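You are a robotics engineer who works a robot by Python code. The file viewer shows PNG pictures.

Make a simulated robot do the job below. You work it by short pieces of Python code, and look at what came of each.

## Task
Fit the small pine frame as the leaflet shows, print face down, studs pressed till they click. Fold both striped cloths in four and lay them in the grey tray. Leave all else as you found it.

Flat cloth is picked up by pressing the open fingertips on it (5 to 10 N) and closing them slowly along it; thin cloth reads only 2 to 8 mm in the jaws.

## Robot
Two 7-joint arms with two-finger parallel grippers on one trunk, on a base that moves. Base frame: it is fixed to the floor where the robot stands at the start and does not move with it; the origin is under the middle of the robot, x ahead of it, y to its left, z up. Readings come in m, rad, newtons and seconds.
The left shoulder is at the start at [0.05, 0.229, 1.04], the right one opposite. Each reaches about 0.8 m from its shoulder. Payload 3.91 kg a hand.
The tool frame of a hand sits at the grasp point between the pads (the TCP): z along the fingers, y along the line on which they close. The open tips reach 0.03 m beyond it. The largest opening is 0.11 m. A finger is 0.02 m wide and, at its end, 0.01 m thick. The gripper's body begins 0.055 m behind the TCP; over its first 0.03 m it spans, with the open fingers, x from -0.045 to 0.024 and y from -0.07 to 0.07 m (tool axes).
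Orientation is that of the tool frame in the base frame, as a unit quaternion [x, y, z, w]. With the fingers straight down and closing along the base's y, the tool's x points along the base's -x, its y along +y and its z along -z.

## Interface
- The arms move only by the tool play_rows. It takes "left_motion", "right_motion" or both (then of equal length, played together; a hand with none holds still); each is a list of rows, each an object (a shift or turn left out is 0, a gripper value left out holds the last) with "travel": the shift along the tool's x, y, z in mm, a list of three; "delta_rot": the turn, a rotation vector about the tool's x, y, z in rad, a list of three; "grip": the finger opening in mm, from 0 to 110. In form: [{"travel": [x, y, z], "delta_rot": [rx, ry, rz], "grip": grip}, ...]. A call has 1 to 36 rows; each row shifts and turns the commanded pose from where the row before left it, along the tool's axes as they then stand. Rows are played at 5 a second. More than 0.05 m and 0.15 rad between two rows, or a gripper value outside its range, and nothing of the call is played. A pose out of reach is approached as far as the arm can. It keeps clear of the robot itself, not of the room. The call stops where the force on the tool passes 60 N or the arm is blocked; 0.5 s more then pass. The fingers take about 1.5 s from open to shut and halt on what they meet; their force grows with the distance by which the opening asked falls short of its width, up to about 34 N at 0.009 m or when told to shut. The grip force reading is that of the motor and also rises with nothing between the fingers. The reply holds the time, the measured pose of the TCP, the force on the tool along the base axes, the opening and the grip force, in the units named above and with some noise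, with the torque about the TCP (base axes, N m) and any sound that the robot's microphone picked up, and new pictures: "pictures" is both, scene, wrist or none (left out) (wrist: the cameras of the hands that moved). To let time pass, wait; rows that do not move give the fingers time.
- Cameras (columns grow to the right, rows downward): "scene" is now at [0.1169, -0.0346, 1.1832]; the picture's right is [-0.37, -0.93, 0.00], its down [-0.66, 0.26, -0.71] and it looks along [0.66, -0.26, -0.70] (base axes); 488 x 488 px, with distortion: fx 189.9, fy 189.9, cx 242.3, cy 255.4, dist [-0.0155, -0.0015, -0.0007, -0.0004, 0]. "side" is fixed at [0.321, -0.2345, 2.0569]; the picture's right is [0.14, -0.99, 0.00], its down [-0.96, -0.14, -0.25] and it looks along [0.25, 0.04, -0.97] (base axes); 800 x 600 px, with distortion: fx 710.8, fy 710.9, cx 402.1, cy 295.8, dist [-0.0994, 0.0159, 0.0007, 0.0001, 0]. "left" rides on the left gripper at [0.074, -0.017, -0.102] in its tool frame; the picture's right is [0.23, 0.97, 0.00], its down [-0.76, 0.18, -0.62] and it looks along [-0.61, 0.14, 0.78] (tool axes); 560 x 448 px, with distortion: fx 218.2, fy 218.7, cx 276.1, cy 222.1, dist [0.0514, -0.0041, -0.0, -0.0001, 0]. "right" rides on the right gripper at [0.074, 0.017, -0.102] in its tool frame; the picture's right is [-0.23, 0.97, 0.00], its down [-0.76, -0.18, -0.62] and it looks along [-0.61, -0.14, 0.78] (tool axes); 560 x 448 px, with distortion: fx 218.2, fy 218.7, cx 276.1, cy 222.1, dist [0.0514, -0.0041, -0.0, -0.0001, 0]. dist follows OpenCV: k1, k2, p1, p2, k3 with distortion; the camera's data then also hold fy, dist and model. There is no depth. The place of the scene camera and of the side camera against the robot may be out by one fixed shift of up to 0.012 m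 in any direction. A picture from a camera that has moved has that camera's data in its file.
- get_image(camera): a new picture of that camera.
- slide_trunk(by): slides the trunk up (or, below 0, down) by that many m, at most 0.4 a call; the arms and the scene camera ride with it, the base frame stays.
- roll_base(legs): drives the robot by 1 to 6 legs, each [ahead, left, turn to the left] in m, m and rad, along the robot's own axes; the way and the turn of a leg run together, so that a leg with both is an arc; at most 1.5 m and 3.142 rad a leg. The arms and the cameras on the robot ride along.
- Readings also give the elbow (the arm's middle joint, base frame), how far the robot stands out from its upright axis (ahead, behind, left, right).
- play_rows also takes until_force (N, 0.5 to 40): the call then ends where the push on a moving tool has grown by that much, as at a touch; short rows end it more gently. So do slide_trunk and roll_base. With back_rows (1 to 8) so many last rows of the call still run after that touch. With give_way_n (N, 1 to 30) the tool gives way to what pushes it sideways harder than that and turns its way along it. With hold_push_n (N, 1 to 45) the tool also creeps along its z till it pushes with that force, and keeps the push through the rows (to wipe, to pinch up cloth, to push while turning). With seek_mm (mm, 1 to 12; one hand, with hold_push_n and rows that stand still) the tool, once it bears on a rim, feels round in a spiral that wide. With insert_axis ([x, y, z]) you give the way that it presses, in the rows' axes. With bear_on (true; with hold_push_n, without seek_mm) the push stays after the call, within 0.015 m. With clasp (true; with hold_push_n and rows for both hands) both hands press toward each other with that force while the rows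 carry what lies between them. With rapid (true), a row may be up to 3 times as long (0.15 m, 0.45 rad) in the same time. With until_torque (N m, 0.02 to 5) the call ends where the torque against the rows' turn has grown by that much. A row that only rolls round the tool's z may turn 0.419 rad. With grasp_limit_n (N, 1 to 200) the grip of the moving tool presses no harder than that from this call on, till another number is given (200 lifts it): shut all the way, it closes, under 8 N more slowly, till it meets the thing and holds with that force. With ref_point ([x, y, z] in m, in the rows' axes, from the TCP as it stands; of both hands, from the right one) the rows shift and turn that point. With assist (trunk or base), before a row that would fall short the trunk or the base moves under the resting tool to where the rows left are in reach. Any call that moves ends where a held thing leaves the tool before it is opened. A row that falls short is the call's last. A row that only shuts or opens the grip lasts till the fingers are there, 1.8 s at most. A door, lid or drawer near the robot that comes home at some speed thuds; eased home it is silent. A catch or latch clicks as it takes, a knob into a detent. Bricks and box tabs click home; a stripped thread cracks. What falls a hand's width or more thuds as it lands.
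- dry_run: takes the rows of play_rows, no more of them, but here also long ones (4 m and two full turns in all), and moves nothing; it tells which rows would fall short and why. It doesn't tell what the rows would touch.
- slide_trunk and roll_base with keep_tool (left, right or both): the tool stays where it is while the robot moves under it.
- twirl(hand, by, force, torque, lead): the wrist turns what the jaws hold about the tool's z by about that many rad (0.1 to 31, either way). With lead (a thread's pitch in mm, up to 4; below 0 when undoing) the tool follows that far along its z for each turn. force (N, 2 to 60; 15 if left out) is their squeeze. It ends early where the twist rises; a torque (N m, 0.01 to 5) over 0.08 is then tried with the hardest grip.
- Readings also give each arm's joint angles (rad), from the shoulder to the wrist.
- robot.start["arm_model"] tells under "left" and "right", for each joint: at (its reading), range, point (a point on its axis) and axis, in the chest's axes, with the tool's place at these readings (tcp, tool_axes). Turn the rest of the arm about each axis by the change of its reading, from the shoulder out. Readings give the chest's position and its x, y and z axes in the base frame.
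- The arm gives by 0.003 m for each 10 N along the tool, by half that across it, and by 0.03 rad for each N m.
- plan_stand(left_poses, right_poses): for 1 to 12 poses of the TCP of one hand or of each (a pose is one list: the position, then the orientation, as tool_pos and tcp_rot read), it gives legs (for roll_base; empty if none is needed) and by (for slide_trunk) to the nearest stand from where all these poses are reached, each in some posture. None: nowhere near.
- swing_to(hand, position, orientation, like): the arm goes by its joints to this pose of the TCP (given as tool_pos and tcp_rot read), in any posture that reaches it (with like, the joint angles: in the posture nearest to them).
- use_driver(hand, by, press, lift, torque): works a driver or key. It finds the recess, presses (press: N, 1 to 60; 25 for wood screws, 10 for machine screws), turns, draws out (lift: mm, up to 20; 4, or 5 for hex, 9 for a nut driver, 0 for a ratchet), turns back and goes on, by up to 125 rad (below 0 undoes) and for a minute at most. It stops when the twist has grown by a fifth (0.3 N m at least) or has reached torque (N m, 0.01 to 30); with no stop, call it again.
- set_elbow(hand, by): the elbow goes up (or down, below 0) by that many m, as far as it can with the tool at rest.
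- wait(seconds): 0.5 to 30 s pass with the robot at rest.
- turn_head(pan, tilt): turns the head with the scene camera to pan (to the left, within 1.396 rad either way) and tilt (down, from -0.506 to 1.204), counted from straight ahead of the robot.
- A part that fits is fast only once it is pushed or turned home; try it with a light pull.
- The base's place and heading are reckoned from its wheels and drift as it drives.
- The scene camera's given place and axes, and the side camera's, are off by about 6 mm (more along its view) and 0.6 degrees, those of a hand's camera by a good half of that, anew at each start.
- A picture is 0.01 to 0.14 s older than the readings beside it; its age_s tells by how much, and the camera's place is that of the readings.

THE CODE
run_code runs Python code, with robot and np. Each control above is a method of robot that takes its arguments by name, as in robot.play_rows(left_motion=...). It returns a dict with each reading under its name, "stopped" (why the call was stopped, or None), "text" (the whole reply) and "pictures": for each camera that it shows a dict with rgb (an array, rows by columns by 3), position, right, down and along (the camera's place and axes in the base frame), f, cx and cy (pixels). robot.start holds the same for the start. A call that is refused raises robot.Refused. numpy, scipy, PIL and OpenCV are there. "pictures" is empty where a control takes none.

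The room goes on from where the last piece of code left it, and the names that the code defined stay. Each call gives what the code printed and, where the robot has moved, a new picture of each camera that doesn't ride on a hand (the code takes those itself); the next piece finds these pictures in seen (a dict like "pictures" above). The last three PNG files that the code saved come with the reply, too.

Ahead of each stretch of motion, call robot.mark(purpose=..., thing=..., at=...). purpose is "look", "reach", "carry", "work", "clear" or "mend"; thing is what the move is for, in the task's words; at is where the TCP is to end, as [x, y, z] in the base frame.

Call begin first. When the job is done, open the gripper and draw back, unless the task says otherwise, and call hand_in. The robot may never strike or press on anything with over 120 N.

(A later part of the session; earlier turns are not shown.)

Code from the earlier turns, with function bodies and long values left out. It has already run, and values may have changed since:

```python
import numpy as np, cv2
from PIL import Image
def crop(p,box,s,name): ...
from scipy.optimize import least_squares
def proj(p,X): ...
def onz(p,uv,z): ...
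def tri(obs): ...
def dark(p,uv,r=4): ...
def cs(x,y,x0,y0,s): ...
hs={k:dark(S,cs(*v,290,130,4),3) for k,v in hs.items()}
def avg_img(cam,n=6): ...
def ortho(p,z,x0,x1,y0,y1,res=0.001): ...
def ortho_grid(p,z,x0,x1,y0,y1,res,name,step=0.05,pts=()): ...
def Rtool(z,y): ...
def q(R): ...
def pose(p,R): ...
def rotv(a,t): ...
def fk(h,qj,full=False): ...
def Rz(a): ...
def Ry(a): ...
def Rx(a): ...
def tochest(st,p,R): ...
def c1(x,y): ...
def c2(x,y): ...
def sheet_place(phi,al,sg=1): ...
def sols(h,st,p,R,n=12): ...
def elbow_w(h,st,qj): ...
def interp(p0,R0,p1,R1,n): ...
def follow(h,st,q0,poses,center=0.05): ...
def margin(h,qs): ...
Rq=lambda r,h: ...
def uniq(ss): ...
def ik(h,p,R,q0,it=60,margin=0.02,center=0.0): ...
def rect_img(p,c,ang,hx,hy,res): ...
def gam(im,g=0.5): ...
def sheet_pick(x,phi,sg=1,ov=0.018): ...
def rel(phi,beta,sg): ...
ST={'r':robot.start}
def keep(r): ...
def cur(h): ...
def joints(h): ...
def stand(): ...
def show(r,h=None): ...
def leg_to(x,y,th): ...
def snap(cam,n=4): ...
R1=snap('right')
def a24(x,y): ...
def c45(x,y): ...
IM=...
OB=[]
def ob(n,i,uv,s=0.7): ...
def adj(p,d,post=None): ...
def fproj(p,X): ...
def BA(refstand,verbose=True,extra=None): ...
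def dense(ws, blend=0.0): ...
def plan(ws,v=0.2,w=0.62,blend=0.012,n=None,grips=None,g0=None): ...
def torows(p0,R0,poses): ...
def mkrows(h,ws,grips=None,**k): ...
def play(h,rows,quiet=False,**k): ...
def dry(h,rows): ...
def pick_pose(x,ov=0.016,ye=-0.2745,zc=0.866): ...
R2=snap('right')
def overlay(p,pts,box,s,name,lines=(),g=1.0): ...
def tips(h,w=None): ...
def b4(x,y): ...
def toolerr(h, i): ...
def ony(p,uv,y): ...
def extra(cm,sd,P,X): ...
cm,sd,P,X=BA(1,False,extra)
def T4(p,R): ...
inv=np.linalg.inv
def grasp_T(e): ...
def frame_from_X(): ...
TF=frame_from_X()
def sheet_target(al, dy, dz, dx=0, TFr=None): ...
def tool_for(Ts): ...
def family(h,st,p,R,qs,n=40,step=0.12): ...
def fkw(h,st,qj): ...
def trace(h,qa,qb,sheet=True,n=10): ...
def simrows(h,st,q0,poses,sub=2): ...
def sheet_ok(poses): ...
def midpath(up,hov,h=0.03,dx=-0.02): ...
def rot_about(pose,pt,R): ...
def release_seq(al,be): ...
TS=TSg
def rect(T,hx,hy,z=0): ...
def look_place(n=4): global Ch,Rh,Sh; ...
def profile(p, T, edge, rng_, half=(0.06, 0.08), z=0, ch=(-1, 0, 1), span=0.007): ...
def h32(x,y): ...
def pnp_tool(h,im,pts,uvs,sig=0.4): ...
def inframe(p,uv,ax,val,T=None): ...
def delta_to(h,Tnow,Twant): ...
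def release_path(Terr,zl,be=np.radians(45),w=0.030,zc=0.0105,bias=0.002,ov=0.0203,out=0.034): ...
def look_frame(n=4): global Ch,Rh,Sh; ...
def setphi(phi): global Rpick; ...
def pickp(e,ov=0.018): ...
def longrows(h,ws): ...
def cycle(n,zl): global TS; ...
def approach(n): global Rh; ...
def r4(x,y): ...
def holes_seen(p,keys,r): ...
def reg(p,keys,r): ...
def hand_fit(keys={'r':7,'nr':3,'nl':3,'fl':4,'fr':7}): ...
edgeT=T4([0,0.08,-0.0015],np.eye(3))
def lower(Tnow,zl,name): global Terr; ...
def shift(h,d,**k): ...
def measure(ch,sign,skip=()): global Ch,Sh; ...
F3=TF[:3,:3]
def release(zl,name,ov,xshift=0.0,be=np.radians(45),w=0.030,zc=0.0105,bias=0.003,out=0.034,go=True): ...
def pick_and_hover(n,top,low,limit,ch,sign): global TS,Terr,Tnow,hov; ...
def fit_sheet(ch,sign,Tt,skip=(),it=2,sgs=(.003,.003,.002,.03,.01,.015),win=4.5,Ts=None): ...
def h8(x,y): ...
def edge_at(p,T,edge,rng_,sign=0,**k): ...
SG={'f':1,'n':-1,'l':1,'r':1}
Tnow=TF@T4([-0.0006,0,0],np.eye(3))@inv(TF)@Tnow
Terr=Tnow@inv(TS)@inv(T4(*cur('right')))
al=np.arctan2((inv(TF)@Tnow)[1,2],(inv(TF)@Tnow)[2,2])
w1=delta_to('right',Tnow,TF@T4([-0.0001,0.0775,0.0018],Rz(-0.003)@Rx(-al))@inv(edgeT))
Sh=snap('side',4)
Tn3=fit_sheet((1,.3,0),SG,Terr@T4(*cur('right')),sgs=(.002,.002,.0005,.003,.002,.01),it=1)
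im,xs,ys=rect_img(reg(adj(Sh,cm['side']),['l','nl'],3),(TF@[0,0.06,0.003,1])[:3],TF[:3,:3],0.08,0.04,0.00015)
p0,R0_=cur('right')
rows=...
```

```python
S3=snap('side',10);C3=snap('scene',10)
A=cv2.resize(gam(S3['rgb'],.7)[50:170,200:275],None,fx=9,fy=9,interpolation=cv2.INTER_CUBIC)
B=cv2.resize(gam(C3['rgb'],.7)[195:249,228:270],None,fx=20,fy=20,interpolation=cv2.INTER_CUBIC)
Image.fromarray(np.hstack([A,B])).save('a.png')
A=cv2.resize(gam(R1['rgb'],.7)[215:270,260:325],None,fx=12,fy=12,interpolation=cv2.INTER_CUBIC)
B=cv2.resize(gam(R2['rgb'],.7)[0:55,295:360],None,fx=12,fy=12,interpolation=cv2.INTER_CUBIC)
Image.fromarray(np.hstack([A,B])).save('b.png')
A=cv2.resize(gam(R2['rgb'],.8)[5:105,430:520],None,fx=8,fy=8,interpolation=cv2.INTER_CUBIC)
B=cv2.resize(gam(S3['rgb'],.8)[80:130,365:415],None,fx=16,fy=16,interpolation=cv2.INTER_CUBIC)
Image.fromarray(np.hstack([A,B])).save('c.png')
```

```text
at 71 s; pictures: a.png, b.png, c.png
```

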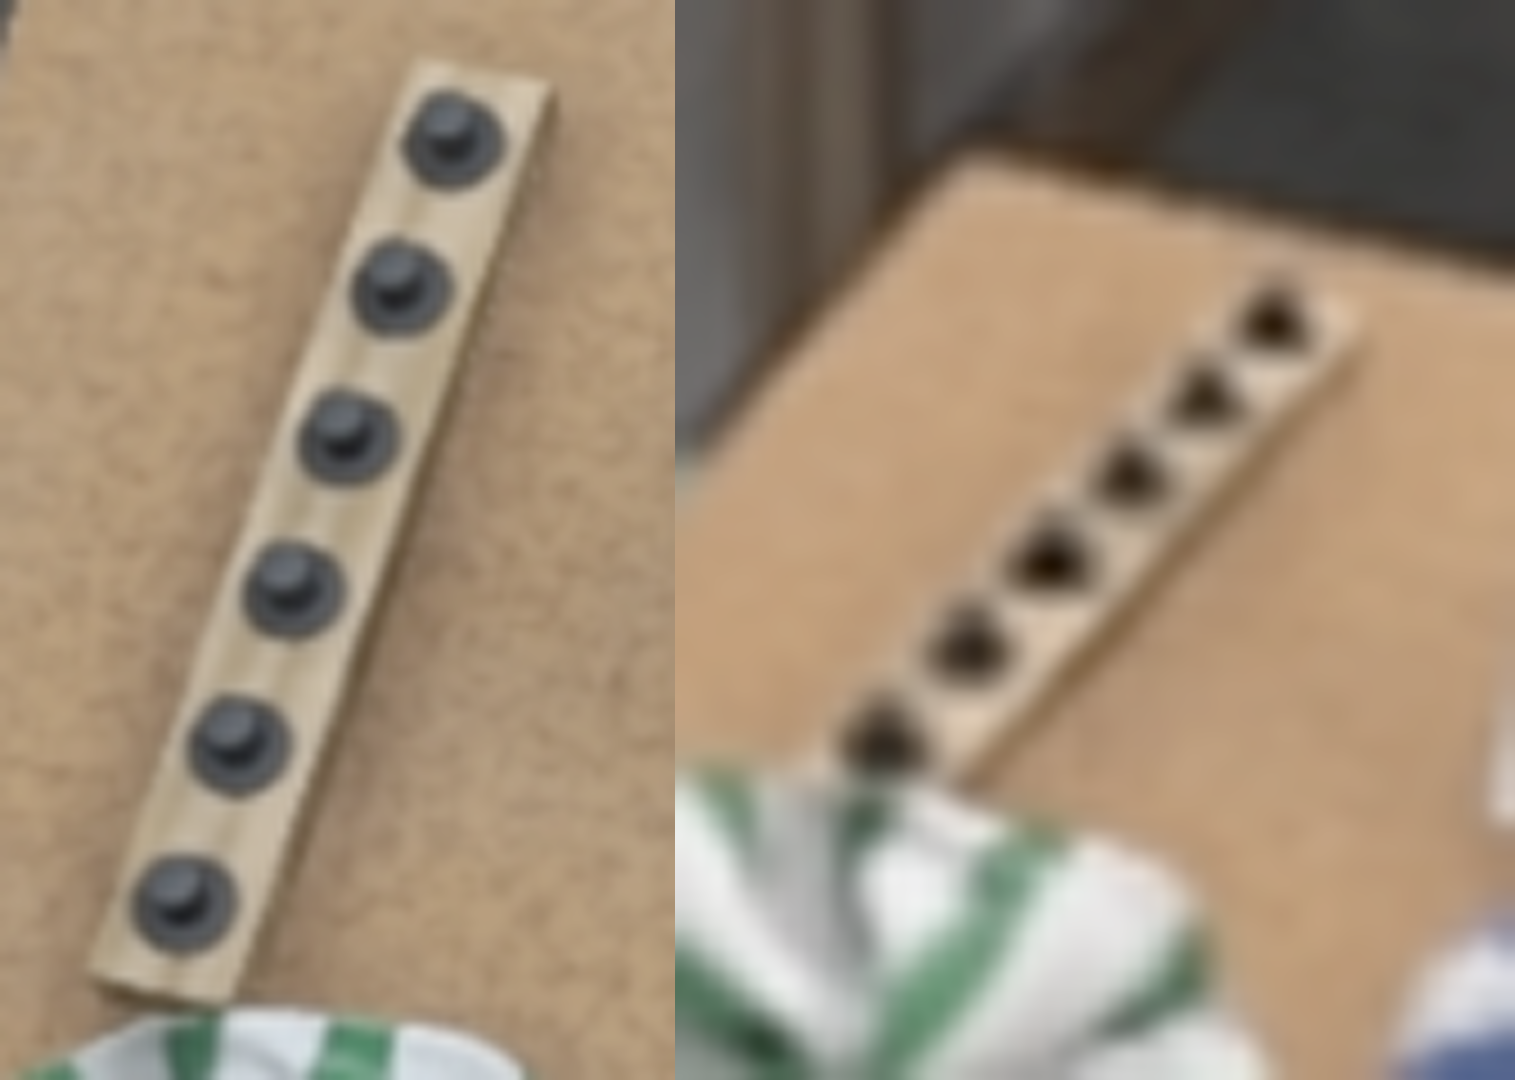

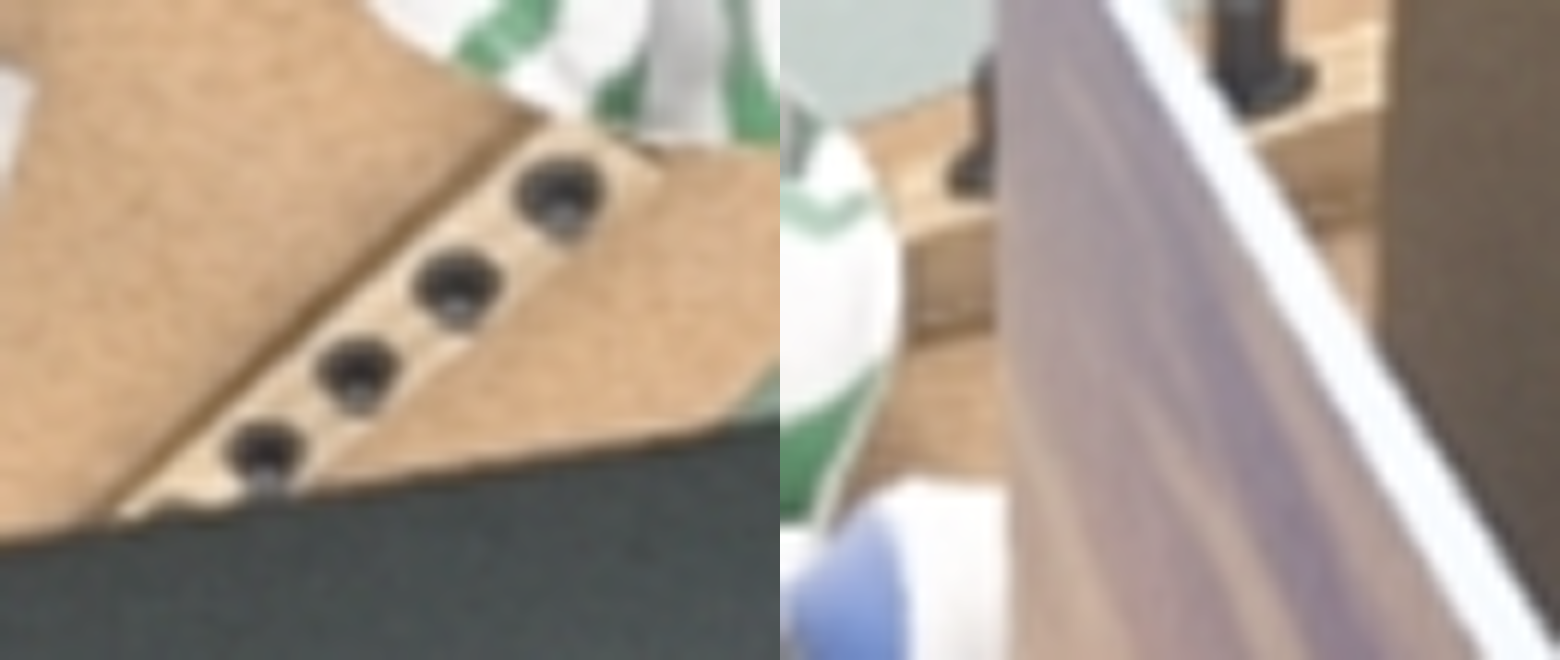

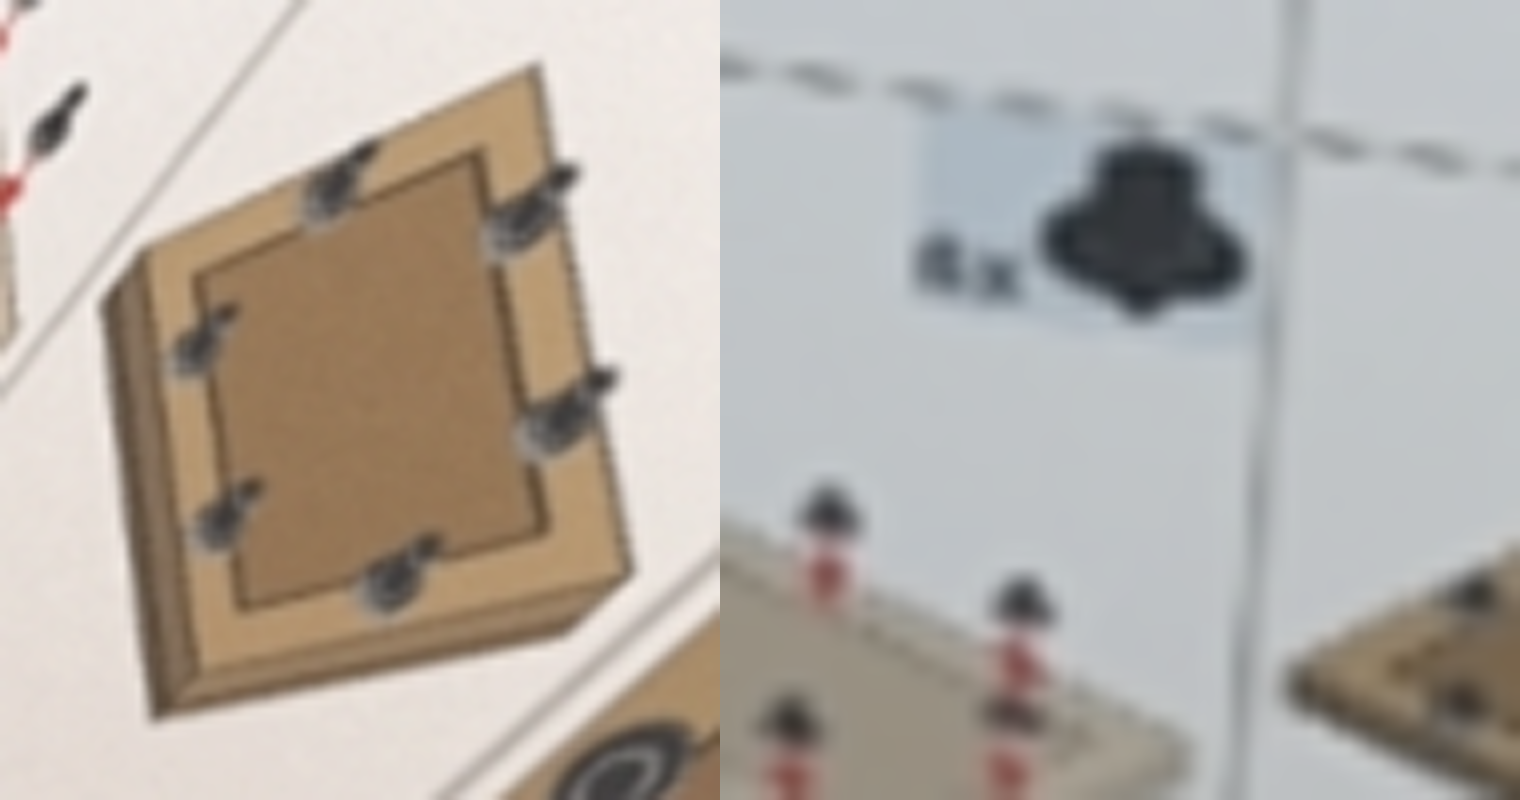

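```python
print(ST['r']['text'])
Sa=adj(S3,cm['side']);Ca=adj(C3,cm['scene'])
def s9(x,y): return cs(x,y,200,50,9)
fl=[(185,903),(239,746),(294,590),(349,438),(402,288),(453,140)]
kt=[(177,880),(232,722),(286,566),(342,412),(395,262),(447,113)]
for a_,u in zip(fl[:4],[(560,195),(457,286),(359,371),(265,452)]): print('flange',*tri([(Sa,s9(*a_)),(P['R1'],cs(*u,260,215,12))]))
for a_,u in zip(kt[:4],[(567,222),(461,313),(360,398),(265,478)]): print('top',*tri([(Sa,s9(*a_)),(P['R1'],cs(*u,260,215,12))]))
STUD=[onz(Sa,s9(*u),0.816) for u in fl]; print(np.array(STUD))
print([onz(Sa,s9(*u),0.813) for u in[(88,970),(232,1002),(420,60),(552,86)]])
for u in [(905,245),(905,340),(1380,110),(1380,205)]: print(ony(P['R2'],cs(u[0]-780,u[1],295,0,12),0.178))
for th in (-30,-45,-60):
  for by in (-0.05,-0.12,-0.2):
    s=np.array([0.17,by,0])+Rz(np.radians(th))@[0.05,0.229,0]
    d=np.linalg.norm((STUD[5]-s)[:2]); out=[]
    for g in (35,45,55):
        g=np.radians(g); out.append([round(float(np.hypot(d-0.215*np.sin(g),hz-0.825-0.215*np.cos(g))),3) for hz in (1.0,1.12)])
    print(th,by,s[:2].round(3),round(d,3),out)
```

```text
time: 71.2
left_tool_pos: [0.3713, 0.16, 1.1458]
left_tcp_rot: [-0.388, 0.921, -0.002, 0.001]
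left_force: [0.3, 0.1, 0.4]
left_ft_torque: [-0.02, 0.05, -0.02]
left_grip_width: 0.11
left_finger_force: 0.2
left_joint angles: [1.941, 0.497, -1.466, 1.962, -1.159, 1.695, -1.623]
left_elbow: [0.136, 0.3431, 1.2899]
right_tool_pos: [0.5127, -0.2621, 0.8624]
right_tcp_rot: [0.922, -0.008, 0.085, -0.377]
right_force: [0.6, 0.5, -0.4]
right_ft_torque: [-0.02, 0.06, 0.05]
right_grip_width: 0.0298
right_finger_force: 0.0
right_joint angles: [-0.918, -0.133, 0.934, 2.396, -1.752, 1.398, 0.073]
right_elbow: [0.1821, -0.4101, 0.9879]
right joints allow a turn about the tool's z of: [0.349, -2.967]
the trunk leant on something, up to 5 N
trunk travel left (down, up): [-0.406, 0.097]
robot x, y, heading: [0.1715, -0.1306, 0.79]
stands out: [0.39, 0.3, 0.42, 0.47]
chest position: [0.1701, -0.1323, 1.1858]
chest axes: [[0.7064, 0.7078, 0.0], [-0.7078, 0.7064, 0.0], [0.0, 0.0, 1.0]]
head pan, tilt: [-0.377, 0.782]
flange [0.8644 0.1928 0.8121] [np.float64(0.4), np.float64(0.4)]
flange [0.9022 0.189  0.812 ] [np.float64(0.4), np.float64(0.4)]
flange [0.9409 0.1854 0.8106] [np.float64(0.3), np.float64(0.3)]
flange [0.9789 0.181  0.8106] [np.float64(0.4), np.float64(0.4)]
top [0.8638 0.1921 0.8235] [np.float64(0.3), np.float64(0.3)]
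top [0.9023 0.1886 0.8222] [np.float64(0.2), np.float64(0.2)]
top [0.9415 0.1853 0.82  ] [np.float64(0.1), np.float64(0.1)]
top [0.9806 0.1815 0.8183] [np.float64(0.1), np.float64(0.1)]
[[0.8623 0.1917 0.816 ]
 [0.9    0.1879 0.816 ]
 [0.938  0.1838 0.816 ]
 [0.9757 0.1796 0.816 ]
 [1.0135 0.1756 0.816 ]
 [1.0514 0.172  0.816 ]]
[array([0.8457, 0.2102, 0.813 ]), array([0.8424, 0.1779, 0.813 ]), array([1.0723, 0.1845, 0.813 ]), array([1.0694, 0.1538, 0.813 ])]
[0.8426 0.178  0.8071]
[0.8414 0.178  0.795 ]
[0.9211 0.178  0.8038]
[0.9219 0.178  0.792 ]
-30 -0.05 [0.328 0.123] 0.725 [[0.602, 0.614], [0.574, 0.591], [0.552, 0.575]]
-30 -0.12 [0.328 0.053] 0.733 [[0.61, 0.621], [0.582, 0.599], [0.56, 0.583]]
-30 -0.2 [ 0.328 -0.027] 0.75 [[0.627, 0.638], [0.599, 0.615], [0.577, 0.599]]
-45 -0.05 [0.367 0.077] 0.691 [[0.567, 0.58], [0.539, 0.557], [0.517, 0.543]]
-45 -0.12 [0.367 0.007] 0.704 [[0.581, 0.593], [0.552, 0.57], [0.53, 0.555]]
-45 -0.2 [ 0.367 -0.073] 0.727 [[0.603, 0.615], [0.575, 0.592], [0.553, 0.577]]
-60 -0.05 [0.393 0.021] 0.675 [[0.552, 0.564], [0.524, 0.542], [0.502, 0.528]]
-60 -0.12 [ 0.393 -0.049] 0.694 [[0.571, 0.583], [0.543, 0.561], [0.521, 0.546]]
-60 -0.2 [ 0.393 -0.129] 0.724 [[0.6, 0.612], [0.572, 0.589], [0.55, 0.574]]
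at 71 s; pictures: none, as the robot has not moved
```

```python
def Rtilt(az,g,camfront=False):
    # fingers lean by g from straight down toward azimuth az; they close across that way
    z=np.array([np.sin(g)*np.cos(az),np.sin(g)*np.sin(az),-np.cos(g)]); y=np.array([-np.sin(az),np.cos(az),0])
    return Rtool(z,-y if camfront else y)
D=np.radians
azs=np.arctan2(*(STUD[5]-STUD[0])[[1,0]]); print(np.degrees(azs))
def strip_pose(c,az,g=D(35),cf=True):
    R=Rtilt(az,g,cf); return np.array(c)-0.024*R[:,2],R
for st in [(0.175,-0.06,D(-15),1.10),(0.175,-0.05,D(-10),1.08)]:
    pk=strip_pose([0.95,0.183,0.803],azs); pl=strip_pose([0.662,-0.13,0.803],D(-88))
    pc,Rc=fk('left',joints('left')); p0=Rz(st[2])@pc+[st[0],st[1],st[3]];R0=Rz(st[2])@Rc
    for m,qq in uniq(sols('left',st,*pk,n=14))[:4]:
        path=interp(*pk,pk[0]+[-0.03,0,0.09],pk[1],4); a=path[-1]; b=(pl[0]+[0,0,0.07],pl[1]); path+=interp(*a,*b,15)+interp(*b,*pl,4)
        qs,em=simrows('left',st,qq,path); print('%.2f'%m,qq.round(2),elbow_w('left',st,qq)[0].round(2),'->',qs[-1].round(2),'%.4f'%em,margin('left',qs).min().round(2))
    for sgn in (1,-1):
        mid=(np.array([0.7,0.1,1.0]),rotv([0,0,1],sgn*np.pi/2)@interp(p0,R0,pk[0],Rtilt(azs,D(35)),2)[0][1])
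        qs,em=simrows('left',st,joints('left'),interp(p0,R0,*mid,15)+interp(*mid,*pk,15)); print('from now',sgn,qs[-1].round(2),em)
    for pt in [(0.662,-0.04),(0.662,-0.23),(0.436,-0.12),(0.513,-0.246),(0.50,-0.07)]:
        ss=uniq(sols('right',st,np.array([*pt,0.848]),Rtilt(0,0),n=8)); print(pt,[(round(m,2),a.round(2)) for m,a in ss[:2]])
print('green top',tri([(Sa,cs(350,432,130,40,3.5)),(P['R1'],a24(770,545))]))
```

```text
-5.960253568447312
0.87 [ 1.21  0.8  -1.31  0.95 -2.    0.85  0.39] [0.55 0.29 1.02] -> [ 1.14  0.72 -1.39  1.74 -1.71  0.93 -0.34] 0.0000 0.7
0.38 [ 1.03 -0.02  0.89  0.95 -0.43 -1.18  2.58] [0.55 0.09 0.95] -> [ 0.43 -0.35  0.14  1.74  0.22 -1.96  1.95] 0.0600 0.02
0.31 [ 1.4   0.8  -1.69  0.95  1.36 -0.73 -2.69] [0.55 0.29 1.06] -> [ 1.35  0.72 -1.66  1.74  1.55 -0.77 -2.98] 0.1151 0.02
0.28 [ 1.44 -0.12  1.78  0.95  2.04  0.88 -0.92] [0.57 0.05 1.05] -> [ 2.07 -0.38  2.55  1.85  1.85  1.09 -2.47] 0.1758 0.02
from now 1 [ 1.44  0.8  -1.78  0.95 -1.73  0.7   0.46] 1.3141301696798686e-05
from now -1 [ 1.62  0.74 -2.18  0.99 -1.65  0.56 -2.98] 0.24966779859856675
(0.662, -0.04) [(np.float64(0.13), array([ 1.4 , -0.27, -1.54,  0.94,  1.4 , -1.54,  0.94]))]
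(0.662, -0.23) [(np.float64(0.47), array([ 1.41,  0.26, -1.53,  1.32,  1.42, -1.53,  0.8 ]))]
(0.436, -0.12) [(np.float64(0.38), array([ 1.49,  0.22, -1.72,  2.14,  1.41, -1.47,  1.67]))]
(0.513, -0.246) [(np.float64(0.49), array([ 1.42,  0.59, -1.61,  2.02, -1.74,  1.51, -1.97])), (np.float64(0.46), array([ 1.37,  0.59, -1.56,  2.02,  1.38, -1.55,  1.17]))]
(0.5, -0.07) [(np.float64(0.44), array([ 1.48,  0.04, -1.69,  1.81, -1.69,  1.47, -1.62])), (np.float64(0.44), array([ 1.48,  0.04, -1.69,  1.81,  1.46, -1.47,  1.52]))]
0.80 [ 1.3   0.63 -1.36  0.83 -1.96  0.88  0.35] [0.54 0.29 1.01] -> [ 1.22  0.57 -1.42  1.65 -1.66  0.97 -0.36] 0.0000 0.8
0.32 [ 1.09 -0.06  0.76  0.84 -0.43 -1.17  2.68] [0.54 0.11 0.95] -> [ 0.49 -0.34 -0.01  1.65  0.29 -1.93  2.06] 0.0440 0.02
0.25 [ 1.56 -0.15  2.01  0.83  1.73  0.77 -0.82] [0.56 0.09 1.07] -> [ 2.16 -0.38  2.55  1.87  1.83  1.08 -2.42] 0.2402 0.02
0.25 [ 1.42  0.63 -1.66  0.83  1.38 -0.78 -2.75] [0.55 0.29 1.04] -> [ 1.32  0.58 -1.56  1.66  1.55 -0.88 -2.98] 0.1220 0.02
from now 1 [ 1.47  0.63 -1.77  0.83 -1.69  0.74  0.4 ] 2.223280285332173e-05
from now -1 [ 1.58  0.59 -2.06  0.88 -1.64  0.66 -2.98] 0.24965001981052165
(0.662, -0.04) [(np.float64(0.3), array([ 1.55, -0.1 , -1.68,  1.12, -1.54,  1.46, -2.1 ])), (np.float64(0.03), array([ 1.01, -0.28, -0.82,  1.12,  0.6 , -1.98,  0.78]))]
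(0.662, -0.23) [(np.float64(0.43), array([ 1.42,  0.42, -1.49,  1.45,  1.44, -1.58,  0.85]))]
(0.436, -0.12) []
(0.513, -0.246) [(np.float64(0.39), array([ 1.42,  0.75, -1.55,  2.12,  1.43, -1.56,  1.2 ])), (np.float64(0.39), array([ 1.5 ,  0.74, -1.63,  2.12, -1.68,  1.5 , -1.94]))]
(0.5, -0.07) [(np.float64(0.52), array([ 1.53,  0.17, -1.67,  1.92,  1.5 , -1.48,  1.58]))]
green top (array([0.7724, 0.1311, 0.94  ]), [np.float64(13.2), np.float64(13.2)])
at 71 s; pictures: none, as the robot has not moved
```

```python
ST2=(0.178,-0.015,D(-6),1.09)
pc,Rc=tochest(ST2,[0.56,-0.25,0.96],Rtilt(0,0,True)); st=stand()
ready=(Rz(st[2])@pc+[st[0],st[1],st[3]],Rz(st[2])@Rc); print(ready[0])
p0,R0_=cur('right')
w1=(p0+[0.06,-0.0,0.05],interp(p0,R0_,*ready,5)[0][1])
ps=[(a,b) for a,b,c in plan([(p0,R0_),w1,ready],blend=0.02)]
qs,em=simrows('right',st,joints('right'),ps); print(em,qs[::2].round(2),elbow_w('right',st,qs[-1]))
rows=mkrows('right',[w1,ready],blend=0.02); dry('right',rows)
qr=qs[-1]
for pt in [(0.662,-0.04),(0.662,-0.23),(0.436,-0.12),(0.513,-0.246),(0.50,-0.07)]:
    q2,e2=simrows('right',ST2,qr,interp(np.array([0.56,-0.25,0.96]),Rtilt(0,0,True),np.array([*pt,0.848]),Rtilt(0,0,True),10)); print(pt,q2[-1].round(2),round(e2,4),elbow_w('right',ST2,q2[-1])[0].round(2))
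for qj in family('right',st,*ready,qr)[::5]: print('   ',qj.round(2),(fk('right',qj,True)[2][3]).round(2))
```

```text
[0.593  0.0171 1.0558]
0.029952599447159486 [[-0.91 -0.08  0.94  2.41 -1.76  1.42  0.11]
 [-0.81  0.25  0.99  2.44 -1.77  1.55  0.34]
 [-0.63  0.61  0.78  2.49 -1.86  1.67  0.67]
 [-0.16  1.07  0.28  2.49 -1.79  1.68  1.01]
 [ 0.72  0.98 -0.49  2.3  -1.73  1.92  1.1 ]
 [ 1.12  0.77 -0.83  2.05 -1.68  1.99  1.05]] [array([ 0.6689, -0.2413,  1.1123]), array([0.5931, 0.017 , 1.2462])]
12 rows: right hand would fall short: row 5, 6 (row 5: joint 4 at its end (1 is at the shoulder); short by 0.029 m and 0.087 rad; another posture of the arm reaches the last pose; with assist the robot looks for a place from which the rows are in reach)
(0.662, -0.04) [ 1.22  0.08 -1.24  1.32 -1.99  1.76  1.04] 0.0057 [ 0.5  -0.29  0.99]
(0.662, -0.23) [ 1.14  0.56 -1.11  1.56 -1.94  1.77  0.77] 0.0045 [ 0.44 -0.42  0.98]
(0.436, -0.12) [ 0.98  0.5  -1.25  2.36 -1.94  1.93  1.6 ] 0.0064 [ 0.43 -0.4   0.94]
(0.513, -0.246) [ 0.95  0.89 -1.06  2.2  -1.87  1.8   1.07] 0.0049 [ 0.36 -0.49  0.98]
(0.5, -0.07) [ 1.06  0.32 -1.27  2.06 -1.95  1.9   1.49] 0.0065 [ 0.46 -0.35  0.95]
    [ 1.26  0.78 -0.99  2.01 -1.63  1.99  1.04] [ 0.27 -0.44 -0.06]
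    [ 1.47  0.85 -1.24  2.01 -1.53  1.82  1.04] [ 0.27 -0.45 -0.02]
    [ 1.81  0.88 -1.66  2.01 -1.39  1.6   1.02] [ 0.26 -0.46  0.05]
    [ 2.14  0.82 -2.06  2.01 -1.24  1.37  0.96] [ 0.24 -0.44  0.11]
    [ 2.42  0.65 -2.43  2.01 -1.04  1.12  0.84] [ 0.23 -0.41  0.18]
at 71 s; pictures: scene, side
```

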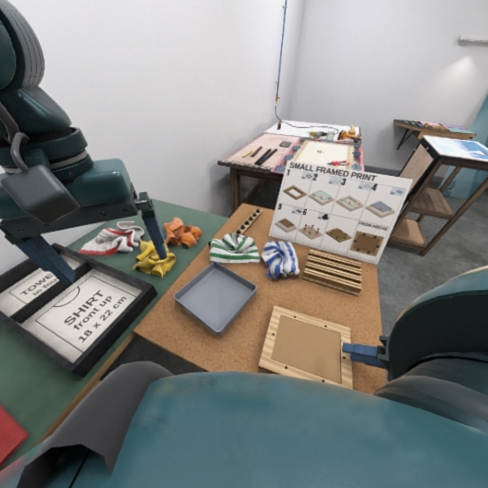

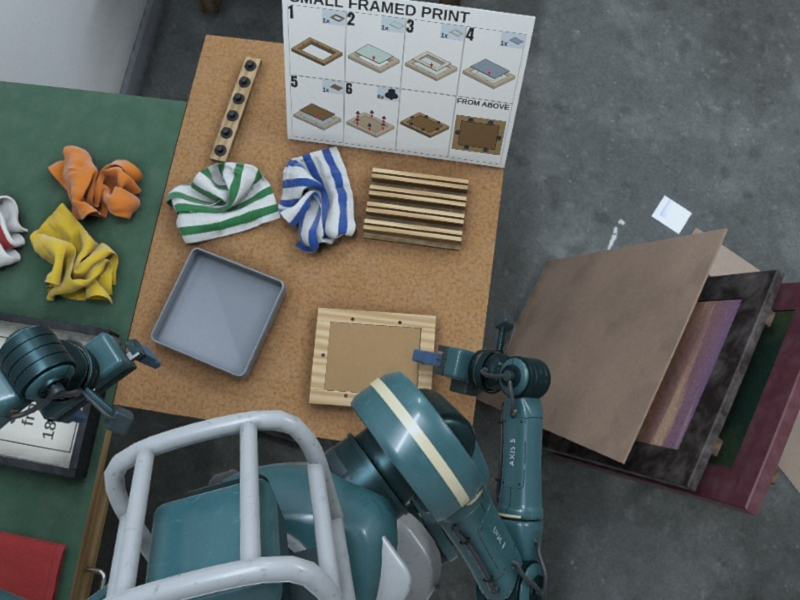

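```python
p0,R0_=cur('right'); w=(p0+[0.05,-0.01,0.045],R0_)
rows=mkrows('right',[w],v=0.12); txt=robot.dry_run(right_motion=rows)['text']; print(txt); assert 'every row' in txt
robot.mark(purpose='clear',thing='frame',at=[float(a) for a in w[0]])
r=play('right',rows)
robot.mark(purpose='reach',thing='strip of studs',at=[0.93,0.185,0.825])
lg=leg_to(*ST2[:3]); print(lg)
r=keep(robot.roll_base(legs=[lg],keep_tool='right')); show(r); print(stand(),r['right_elbow'])
```

```text
every row is in reach
t 72.7 stopped: None
  right pos [ 0.5629 -0.2724  0.9074] z [ 0.164  0.692 -0.703] F [0.2, 0.0, -0.5] T [0.05, 0.01, 0.02] w 0.0298 gf 0.1 q [-0.85  0.1   1.06  2.38 -1.64  1.46  0.28]
  > right joints allow a turn about the tool's z of: [2.793, -3.142]
[0.046593710535190125, 0.11030545825351756, -0.8947197551196598]
t 80.3 stopped: None
  left pos [0.5287 0.0201 1.1459] z [-0.002 -0.004 -1.   ] F [0.2, -0.4, 1.0] T [0.06, 0.03, -0.01] w 0.11 gf 0.1 q [ 1.94  0.5  -1.47  1.96 -1.16  1.7  -1.62]
  right pos [ 0.5684 -0.2604  0.9071] z [ 0.144  0.695 -0.704] F [0.3, 0.1, -0.2] T [0.0, 0.02, 0.04] w 0.0298 gf 0.0 q [ 0.19  0.6  -0.06  1.88 -1.76  1.61  0.32]
(0.1757, -0.0164, np.float64(-0.07908039952061878), 1.1864) [0.2609, -0.427, 0.9377]
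at 80 s; pictures: scene, side
```

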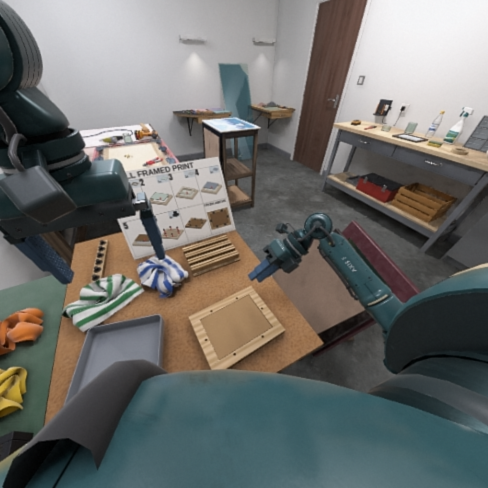

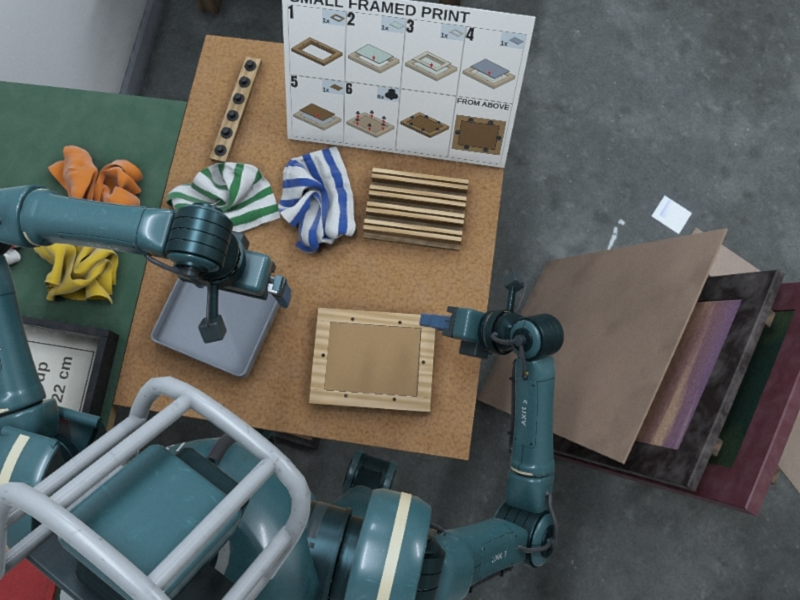

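```python
r=keep(robot.slide_trunk(by=-0.09,keep_tool='right')); show(r); print(stand(),r['right_elbow'],r['left_elbow'])
L6=snap('left');R6=snap('right');C6=snap('scene');S6=snap('side',8)
hp=[X['h'+k] for k in hs]
overlay(adj(L6,cm['left']),hp+STUD+[X['ffl'],X['gc2'],X['rfL']],(0,0,560,330),2.4,'a.png')
overlay(adj(R6,cm['right']),hp+STUD+[X['ffl'],X['gc2'],X['rfL']],(60,0,560,330),2.4,'b.png')
overlay(adj(C6,cm['scene']),hp+STUD+[X['ffl'],X['gc2'],X['rfL'],X['lbl']],(40,170,340,390),4.2,'c.png')
```

```text
t 82.2 stopped: None
  left pos [0.5287 0.0204 1.0563] z [-0.002 -0.004 -1.   ] F [0.0, -0.2, 0.0] T [0.03, 0.0, 0.0] w 0.11 gf 0.1 q [ 1.94  0.5  -1.47  1.96 -1.16  1.7  -1.62]
  right pos [ 0.5686 -0.2598  0.9079] z [ 0.145  0.696 -0.703] F [0.2, 0.2, -0.1] T [-0.01, 0.02, 0.02] w 0.0298 gf 0.1 q [ 0.36  0.64 -0.03  1.98 -1.64  1.74  0.55]
(0.1758, -0.0159, np.float64(-0.07898071377852704), 1.0958) [0.299, -0.4419, 0.87] [0.5151, 0.3181, 1.1999]
at 82 s; pictures: scene, side, a.png, b.png, c.png
```

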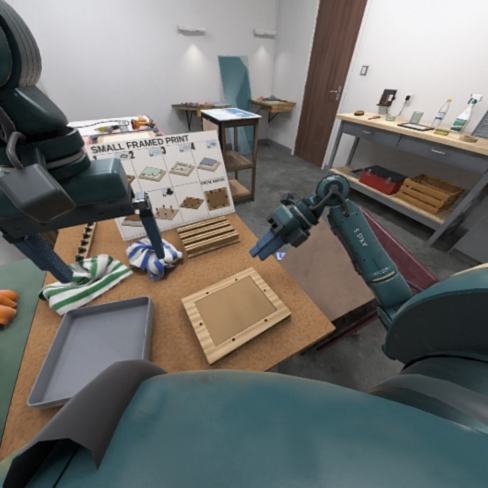

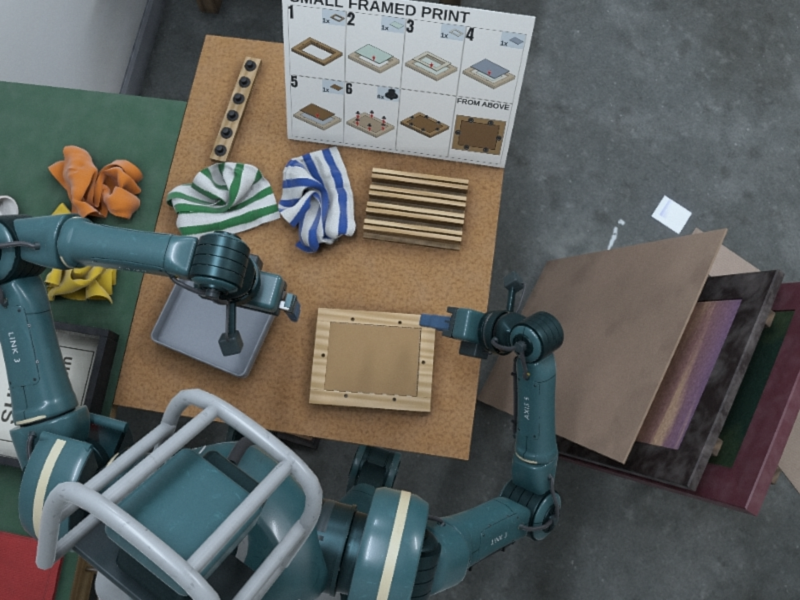

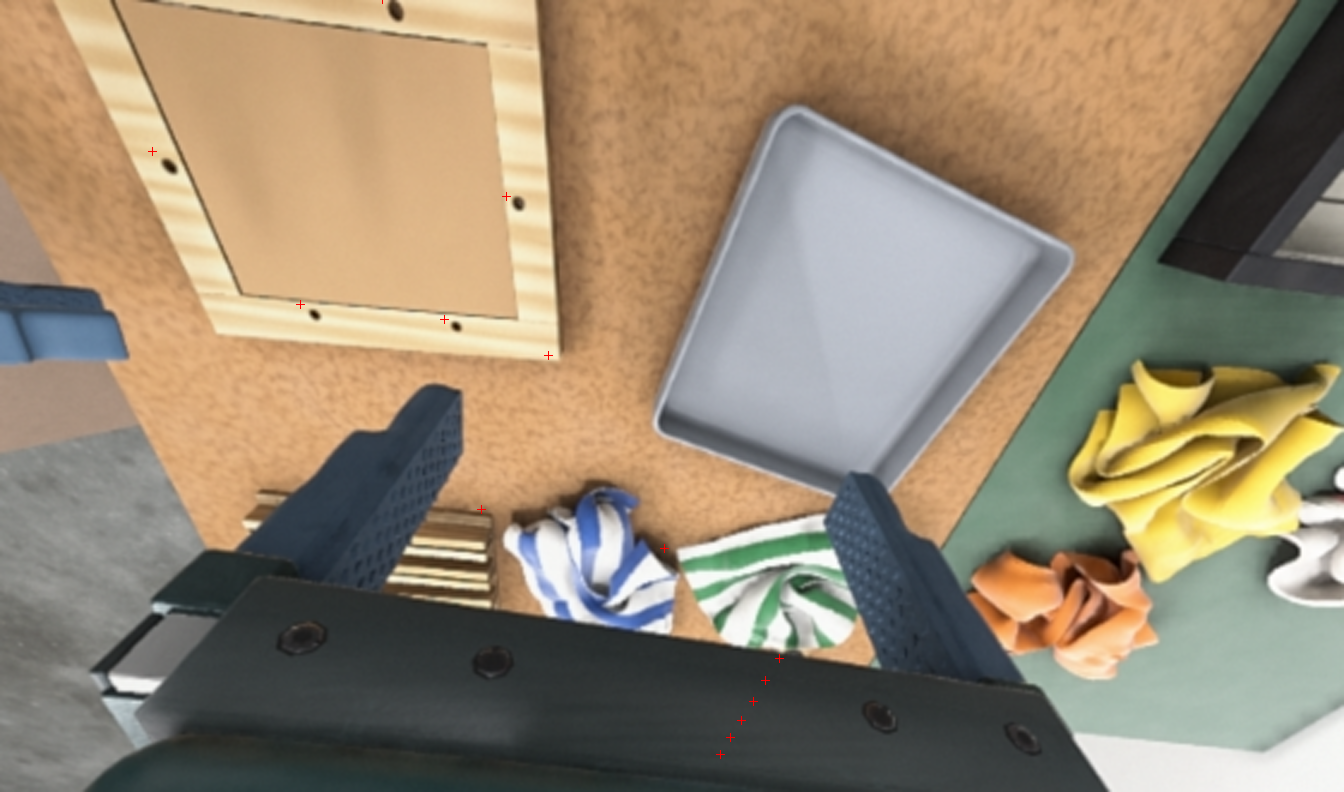

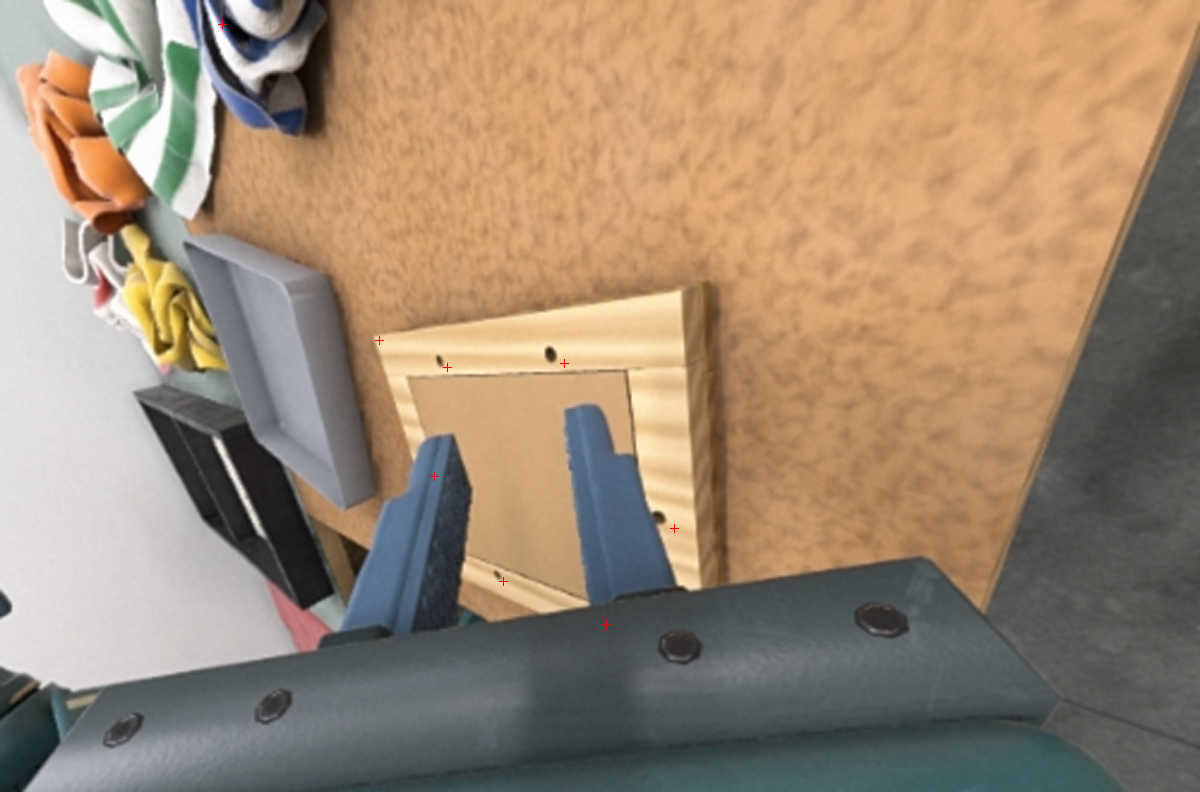

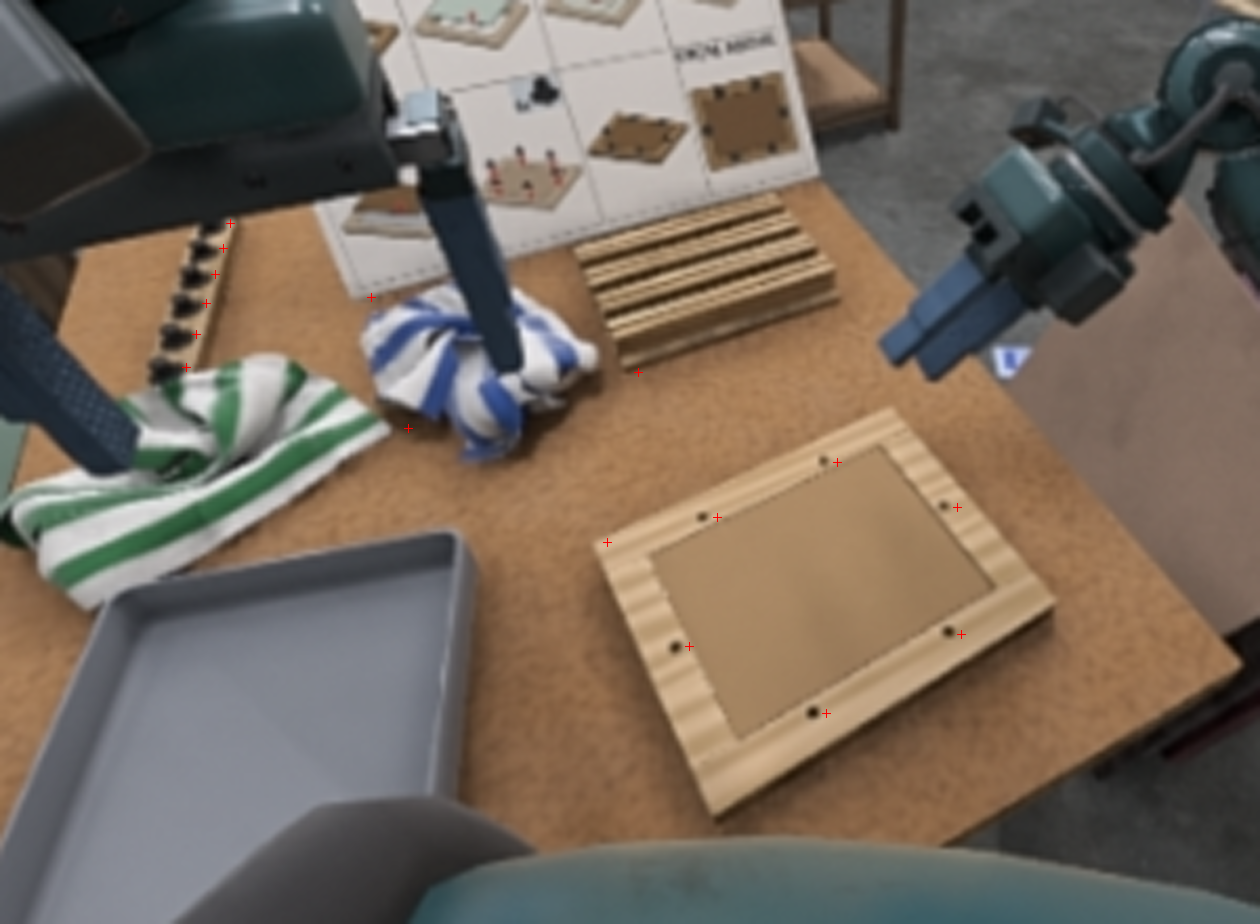

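```python
IM.update({'S6':(S6,'side',None),'L6':(L6,'left',2),'R6':(R6,'right',2),'C6':(C6,'scene',2)})
def c42(x,y): return cs(x,y,40,170,4.2)
for k in hs: ob('h2'+k,'S6',dark(S6,hs[k],3),.25)
for k,v in {'nl':(396,10),'r':(169,166),'l':(518,203),'fr':(314,314),'fl':(456,326)}.items(): ob('h2'+k,'L6',dark(L6,a24(*v),4 if k!='nl' else 4),.35)
for k,v in {'fl':(439,360),'fr':(550,354)}.items(): ob('h2'+k,'R6',dark(R6,cs(*v,60,0,2.4),4),.35)
ob('h2nl','R6',dark(R6,cs(497,575,60,0,2.4),2),.5)
for k,v in {'fl':(702,517),'fr':(824,461),'l':(676,647),'r':(944,506),'nl':(813,712),'nr':(949,632)}.items(): ob('h2'+k,'C6',dark(C6,c42(*v),2),.35)
ob('gc2','L6',a24(678,551));ob('gc2','C6',c42(391,428));ob('lbl','C6',c42(353,298));ob('rfL','C6',c42(623,372));ob('rfR','C6',c42(839,300));ob('tnr','C6',c42(1241,663));ob('tnr','S6',(469,459),.7)
for i,(a_,u) in enumerate(zip(fl[:5],[(167,374),(176,339),(186,305),(196,277),(205,252)])): ob('s%d'%i,'S0',s9(*a_),.4); ob('s%d'%i,'C6',c42(*u),.9)
for i,u in enumerate([(560,195),(457,286),(359,371),(265,452)]): ob('s%d'%i,'R1',cs(*u,260,215,12),.7)
# the side camera is fixed in the room: its pictures share one pose, given in the reference stand's reckoning
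_BA=BA
import inspect
def BA(refstand,verbose=True,extra=None):
    names=sorted({o[0] for o in OB}); names=[n for n in names if sum(o[0]==n for o in OB)>1]
    X0=np.array([tri([(IM[i][0],uv) for m,i,uv,s in OB if m==n])[0] for n in names])
    cams=['side','scene','right','left'];ims=list(IM);sts=sorted({v[2] for v in IM.values() if v[2] is not None})
    sig=[np.r_[[.012]*3,[.015]*3],np.r_[[.006]*3,[.01]*3]]+[np.r_[[.003]*3,[.005]*3]]*2
    sig+= [np.r_[[.002]*3,[.003]*3] if IM[i][1] in('left','right') else (np.r_[[.0005]*3,[.001]*3] if IM[i][1]=='scene' else np.full(6,1e-6)) for i in ims]
    sig=np.concatenate(sig+[[.012,.012,.02] if s!=refstand else [1e-6]*3 for s in sts]); n0=len(sig)
    def unpack(v):
        d=v[:n0]*sig; cm={c:d[6*k:6*k+6] for k,c in enumerate(cams)}
        o=24+6*len(ims); sd={s:d[o+3*k:o+3*k+3] for k,s in enumerate(sts)}
        P={i:adj(IM[i][0],cm[IM[i][1]]+d[24+6*k:30+6*k],sd.get(IM[i][2])) for k,i in enumerate(ims)}
        return cm,sd,P,dict(zip(names,X0+v[n0:].reshape(-1,3)*0.005))
    grp={i:[o for o in OB if o[1]==i and o[0] in names] for i in ims}
    def res(v):
        cm,sd,P,X=unpack(v); r=[v[:n0]]
        for i in ims:
            if grp[i]: r.append(((fproj(P[i],np.array([X[o[0]] for o in grp[i]]))-np.array([o[2] for o in grp[i]]))/np.array([[o[3]] for o in grp[i]])).ravel())
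        hz=np.array([X[n][2] for n in names if n[0]=='h' or n=='ffl']); r.append((hz-hz.mean())/0.0005)
        hz=np.array([X[n][2] for n in names if n in('tnl','tnr','tfl','rfL','rfR')]); r.append((hz-hz.mean())/0.001)
        if extra: r.append(extra(cm,sd,P,X))
        return np.concatenate(r)
    s=least_squares(res,np.zeros(n0+X0.size),loss='soft_l1',f_scale=2,max_nfev=25)
    cm,sd,P,X=unpack(s.x)
    if verbose:
        for c in cm: print(c,cm[c]*1000)
        print(sd)
        for n in names:
            if n in verbose: print(n,X[n],[(i,float(np.linalg.norm(fproj(P[i],X[n])[0]-uv).round(1))) for m,i,uv,s in OB if m==n])
    return cm,sd,P,X
cm_old=cm
cm,sd,P,X=BA(2,['h2'+k for k in hs]+['s%d'%i for i in range(5)]+['gc2','lbl','rfL','rfR','tnr','tnl','tfl'],extra)
print(toolerr('left','L6'),toolerr('right','R6'),extra(cm,sd,P,X).round(1))
```

```text
side [ -2.1431   6.5091   6.7785   0.6789  -2.3507 -10.2588]
scene [ 0.4896  8.8068  8.9788 -3.3583  7.8707  0.4088]
right [-0.0276  2.2623 -2.999   2.5103  5.0465 -3.1147]
left [ 1.9799 -0.9033 -4.0562  2.1373 -5.0543 11.1515]
{0: array([-0.0022, -0.0019,  0.0085]), 1: array([ 0.0007, -0.0009,  0.0143]), 2: array([ 0.,  0., -0.])}
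gc2 [0.7477 0.0654 0.8018] [('S0', 0.4), ('L1', 0.3), ('C1', 0.3), ('L6', 0.8), ('C6', 0.4)]
h2fl [ 0.5744 -0.1037  0.8165] [('S6', 0.1), ('L6', 0.2), ('R6', 0.1), ('C6', 0.2)]
h2fr [ 0.5809 -0.1874  0.8168] [('S6', 0.1), ('L6', 0.0), ('R6', 0.1), ('C6', 0.0)]
h2l [ 0.5024 -0.0635  0.8166] [('S6', 0.1), ('L6', 0.1), ('C6', 0.1)]
h2nl [ 0.4386 -0.115   0.8167] [('S6', 0.1), ('L6', 0.1), ('R6', 0.0), ('C6', 0.1)]
h2nr [ 0.4452 -0.1991  0.8167] [('S6', 0.0), ('C6', 0.1)]
h2r [ 0.5169 -0.239   0.8166] [('S6', 0.0), ('L6', 0.1), ('C6', 0.2)]
lbl [0.9102 0.0816 0.802 ] [('S0', 0.4), ('R1', 0.4), ('C1', 0.4), ('L1', 0.6), ('C6', 0.2)]
rfL [ 0.7333 -0.0947  0.7991] [('S0', 0.6), ('C0', 0.3), ('R1', 1.0), ('C1', 0.7), ('C6', 0.3)]
rfR [ 0.7348 -0.2745  0.8004] [('S0', 0.5), ('C0', 0.1), ('R1', 0.1), ('C1', 0.7), ('R2', 0.4), ('C6', 0.4)]
s0 [0.8622 0.2038 0.8138] [('S0', 0.0), ('C6', 0.1), ('R1', 0.1)]
s1 [0.8995 0.2001 0.8151] [('S0', 0.0), ('C6', 0.2), ('R1', 0.1)]
s2 [0.9368 0.1959 0.8169] [('S0', 0.1), ('C6', 0.3), ('R1', 0.3)]
s3 [0.9754 0.1926 0.8156] [('S0', 0.1), ('C6', 0.3), ('R1', 0.3)]
s4 [1.0142 0.1898 0.8143] [('S0', 0.0), ('C6', 0.3)]
tfl [1.119  0.2983 0.7988] [('S0', 0.1), ('C1', 0.3)]
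tnl [0.3596 0.2942 0.7979] [('R1', 0.6), ('L1', 0.2), ('C0', 0.6), ('L0', 0.2)]
tnr [ 0.3639 -0.3408  0.7982] [('R0', 0.4), ('C0', 1.4), ('C6', 0.2), ('S6', 1.1)]
(array([ 0.0004,  0.0001, -0.0012]), array([ 0.0004, -0.0001, -0.0018])) (array([0.0003, 0.0001, 0.0005]), array([ 0.0006, -0.0001,  0.0002])) [ 2.8  0.4  0.5  0.7 -1.5 -2.7 -1.7  0.6 -0.4  1.2  0.6 -1.2 -0. ]
at 82 s; pictures: none, as the robot has not moved
```

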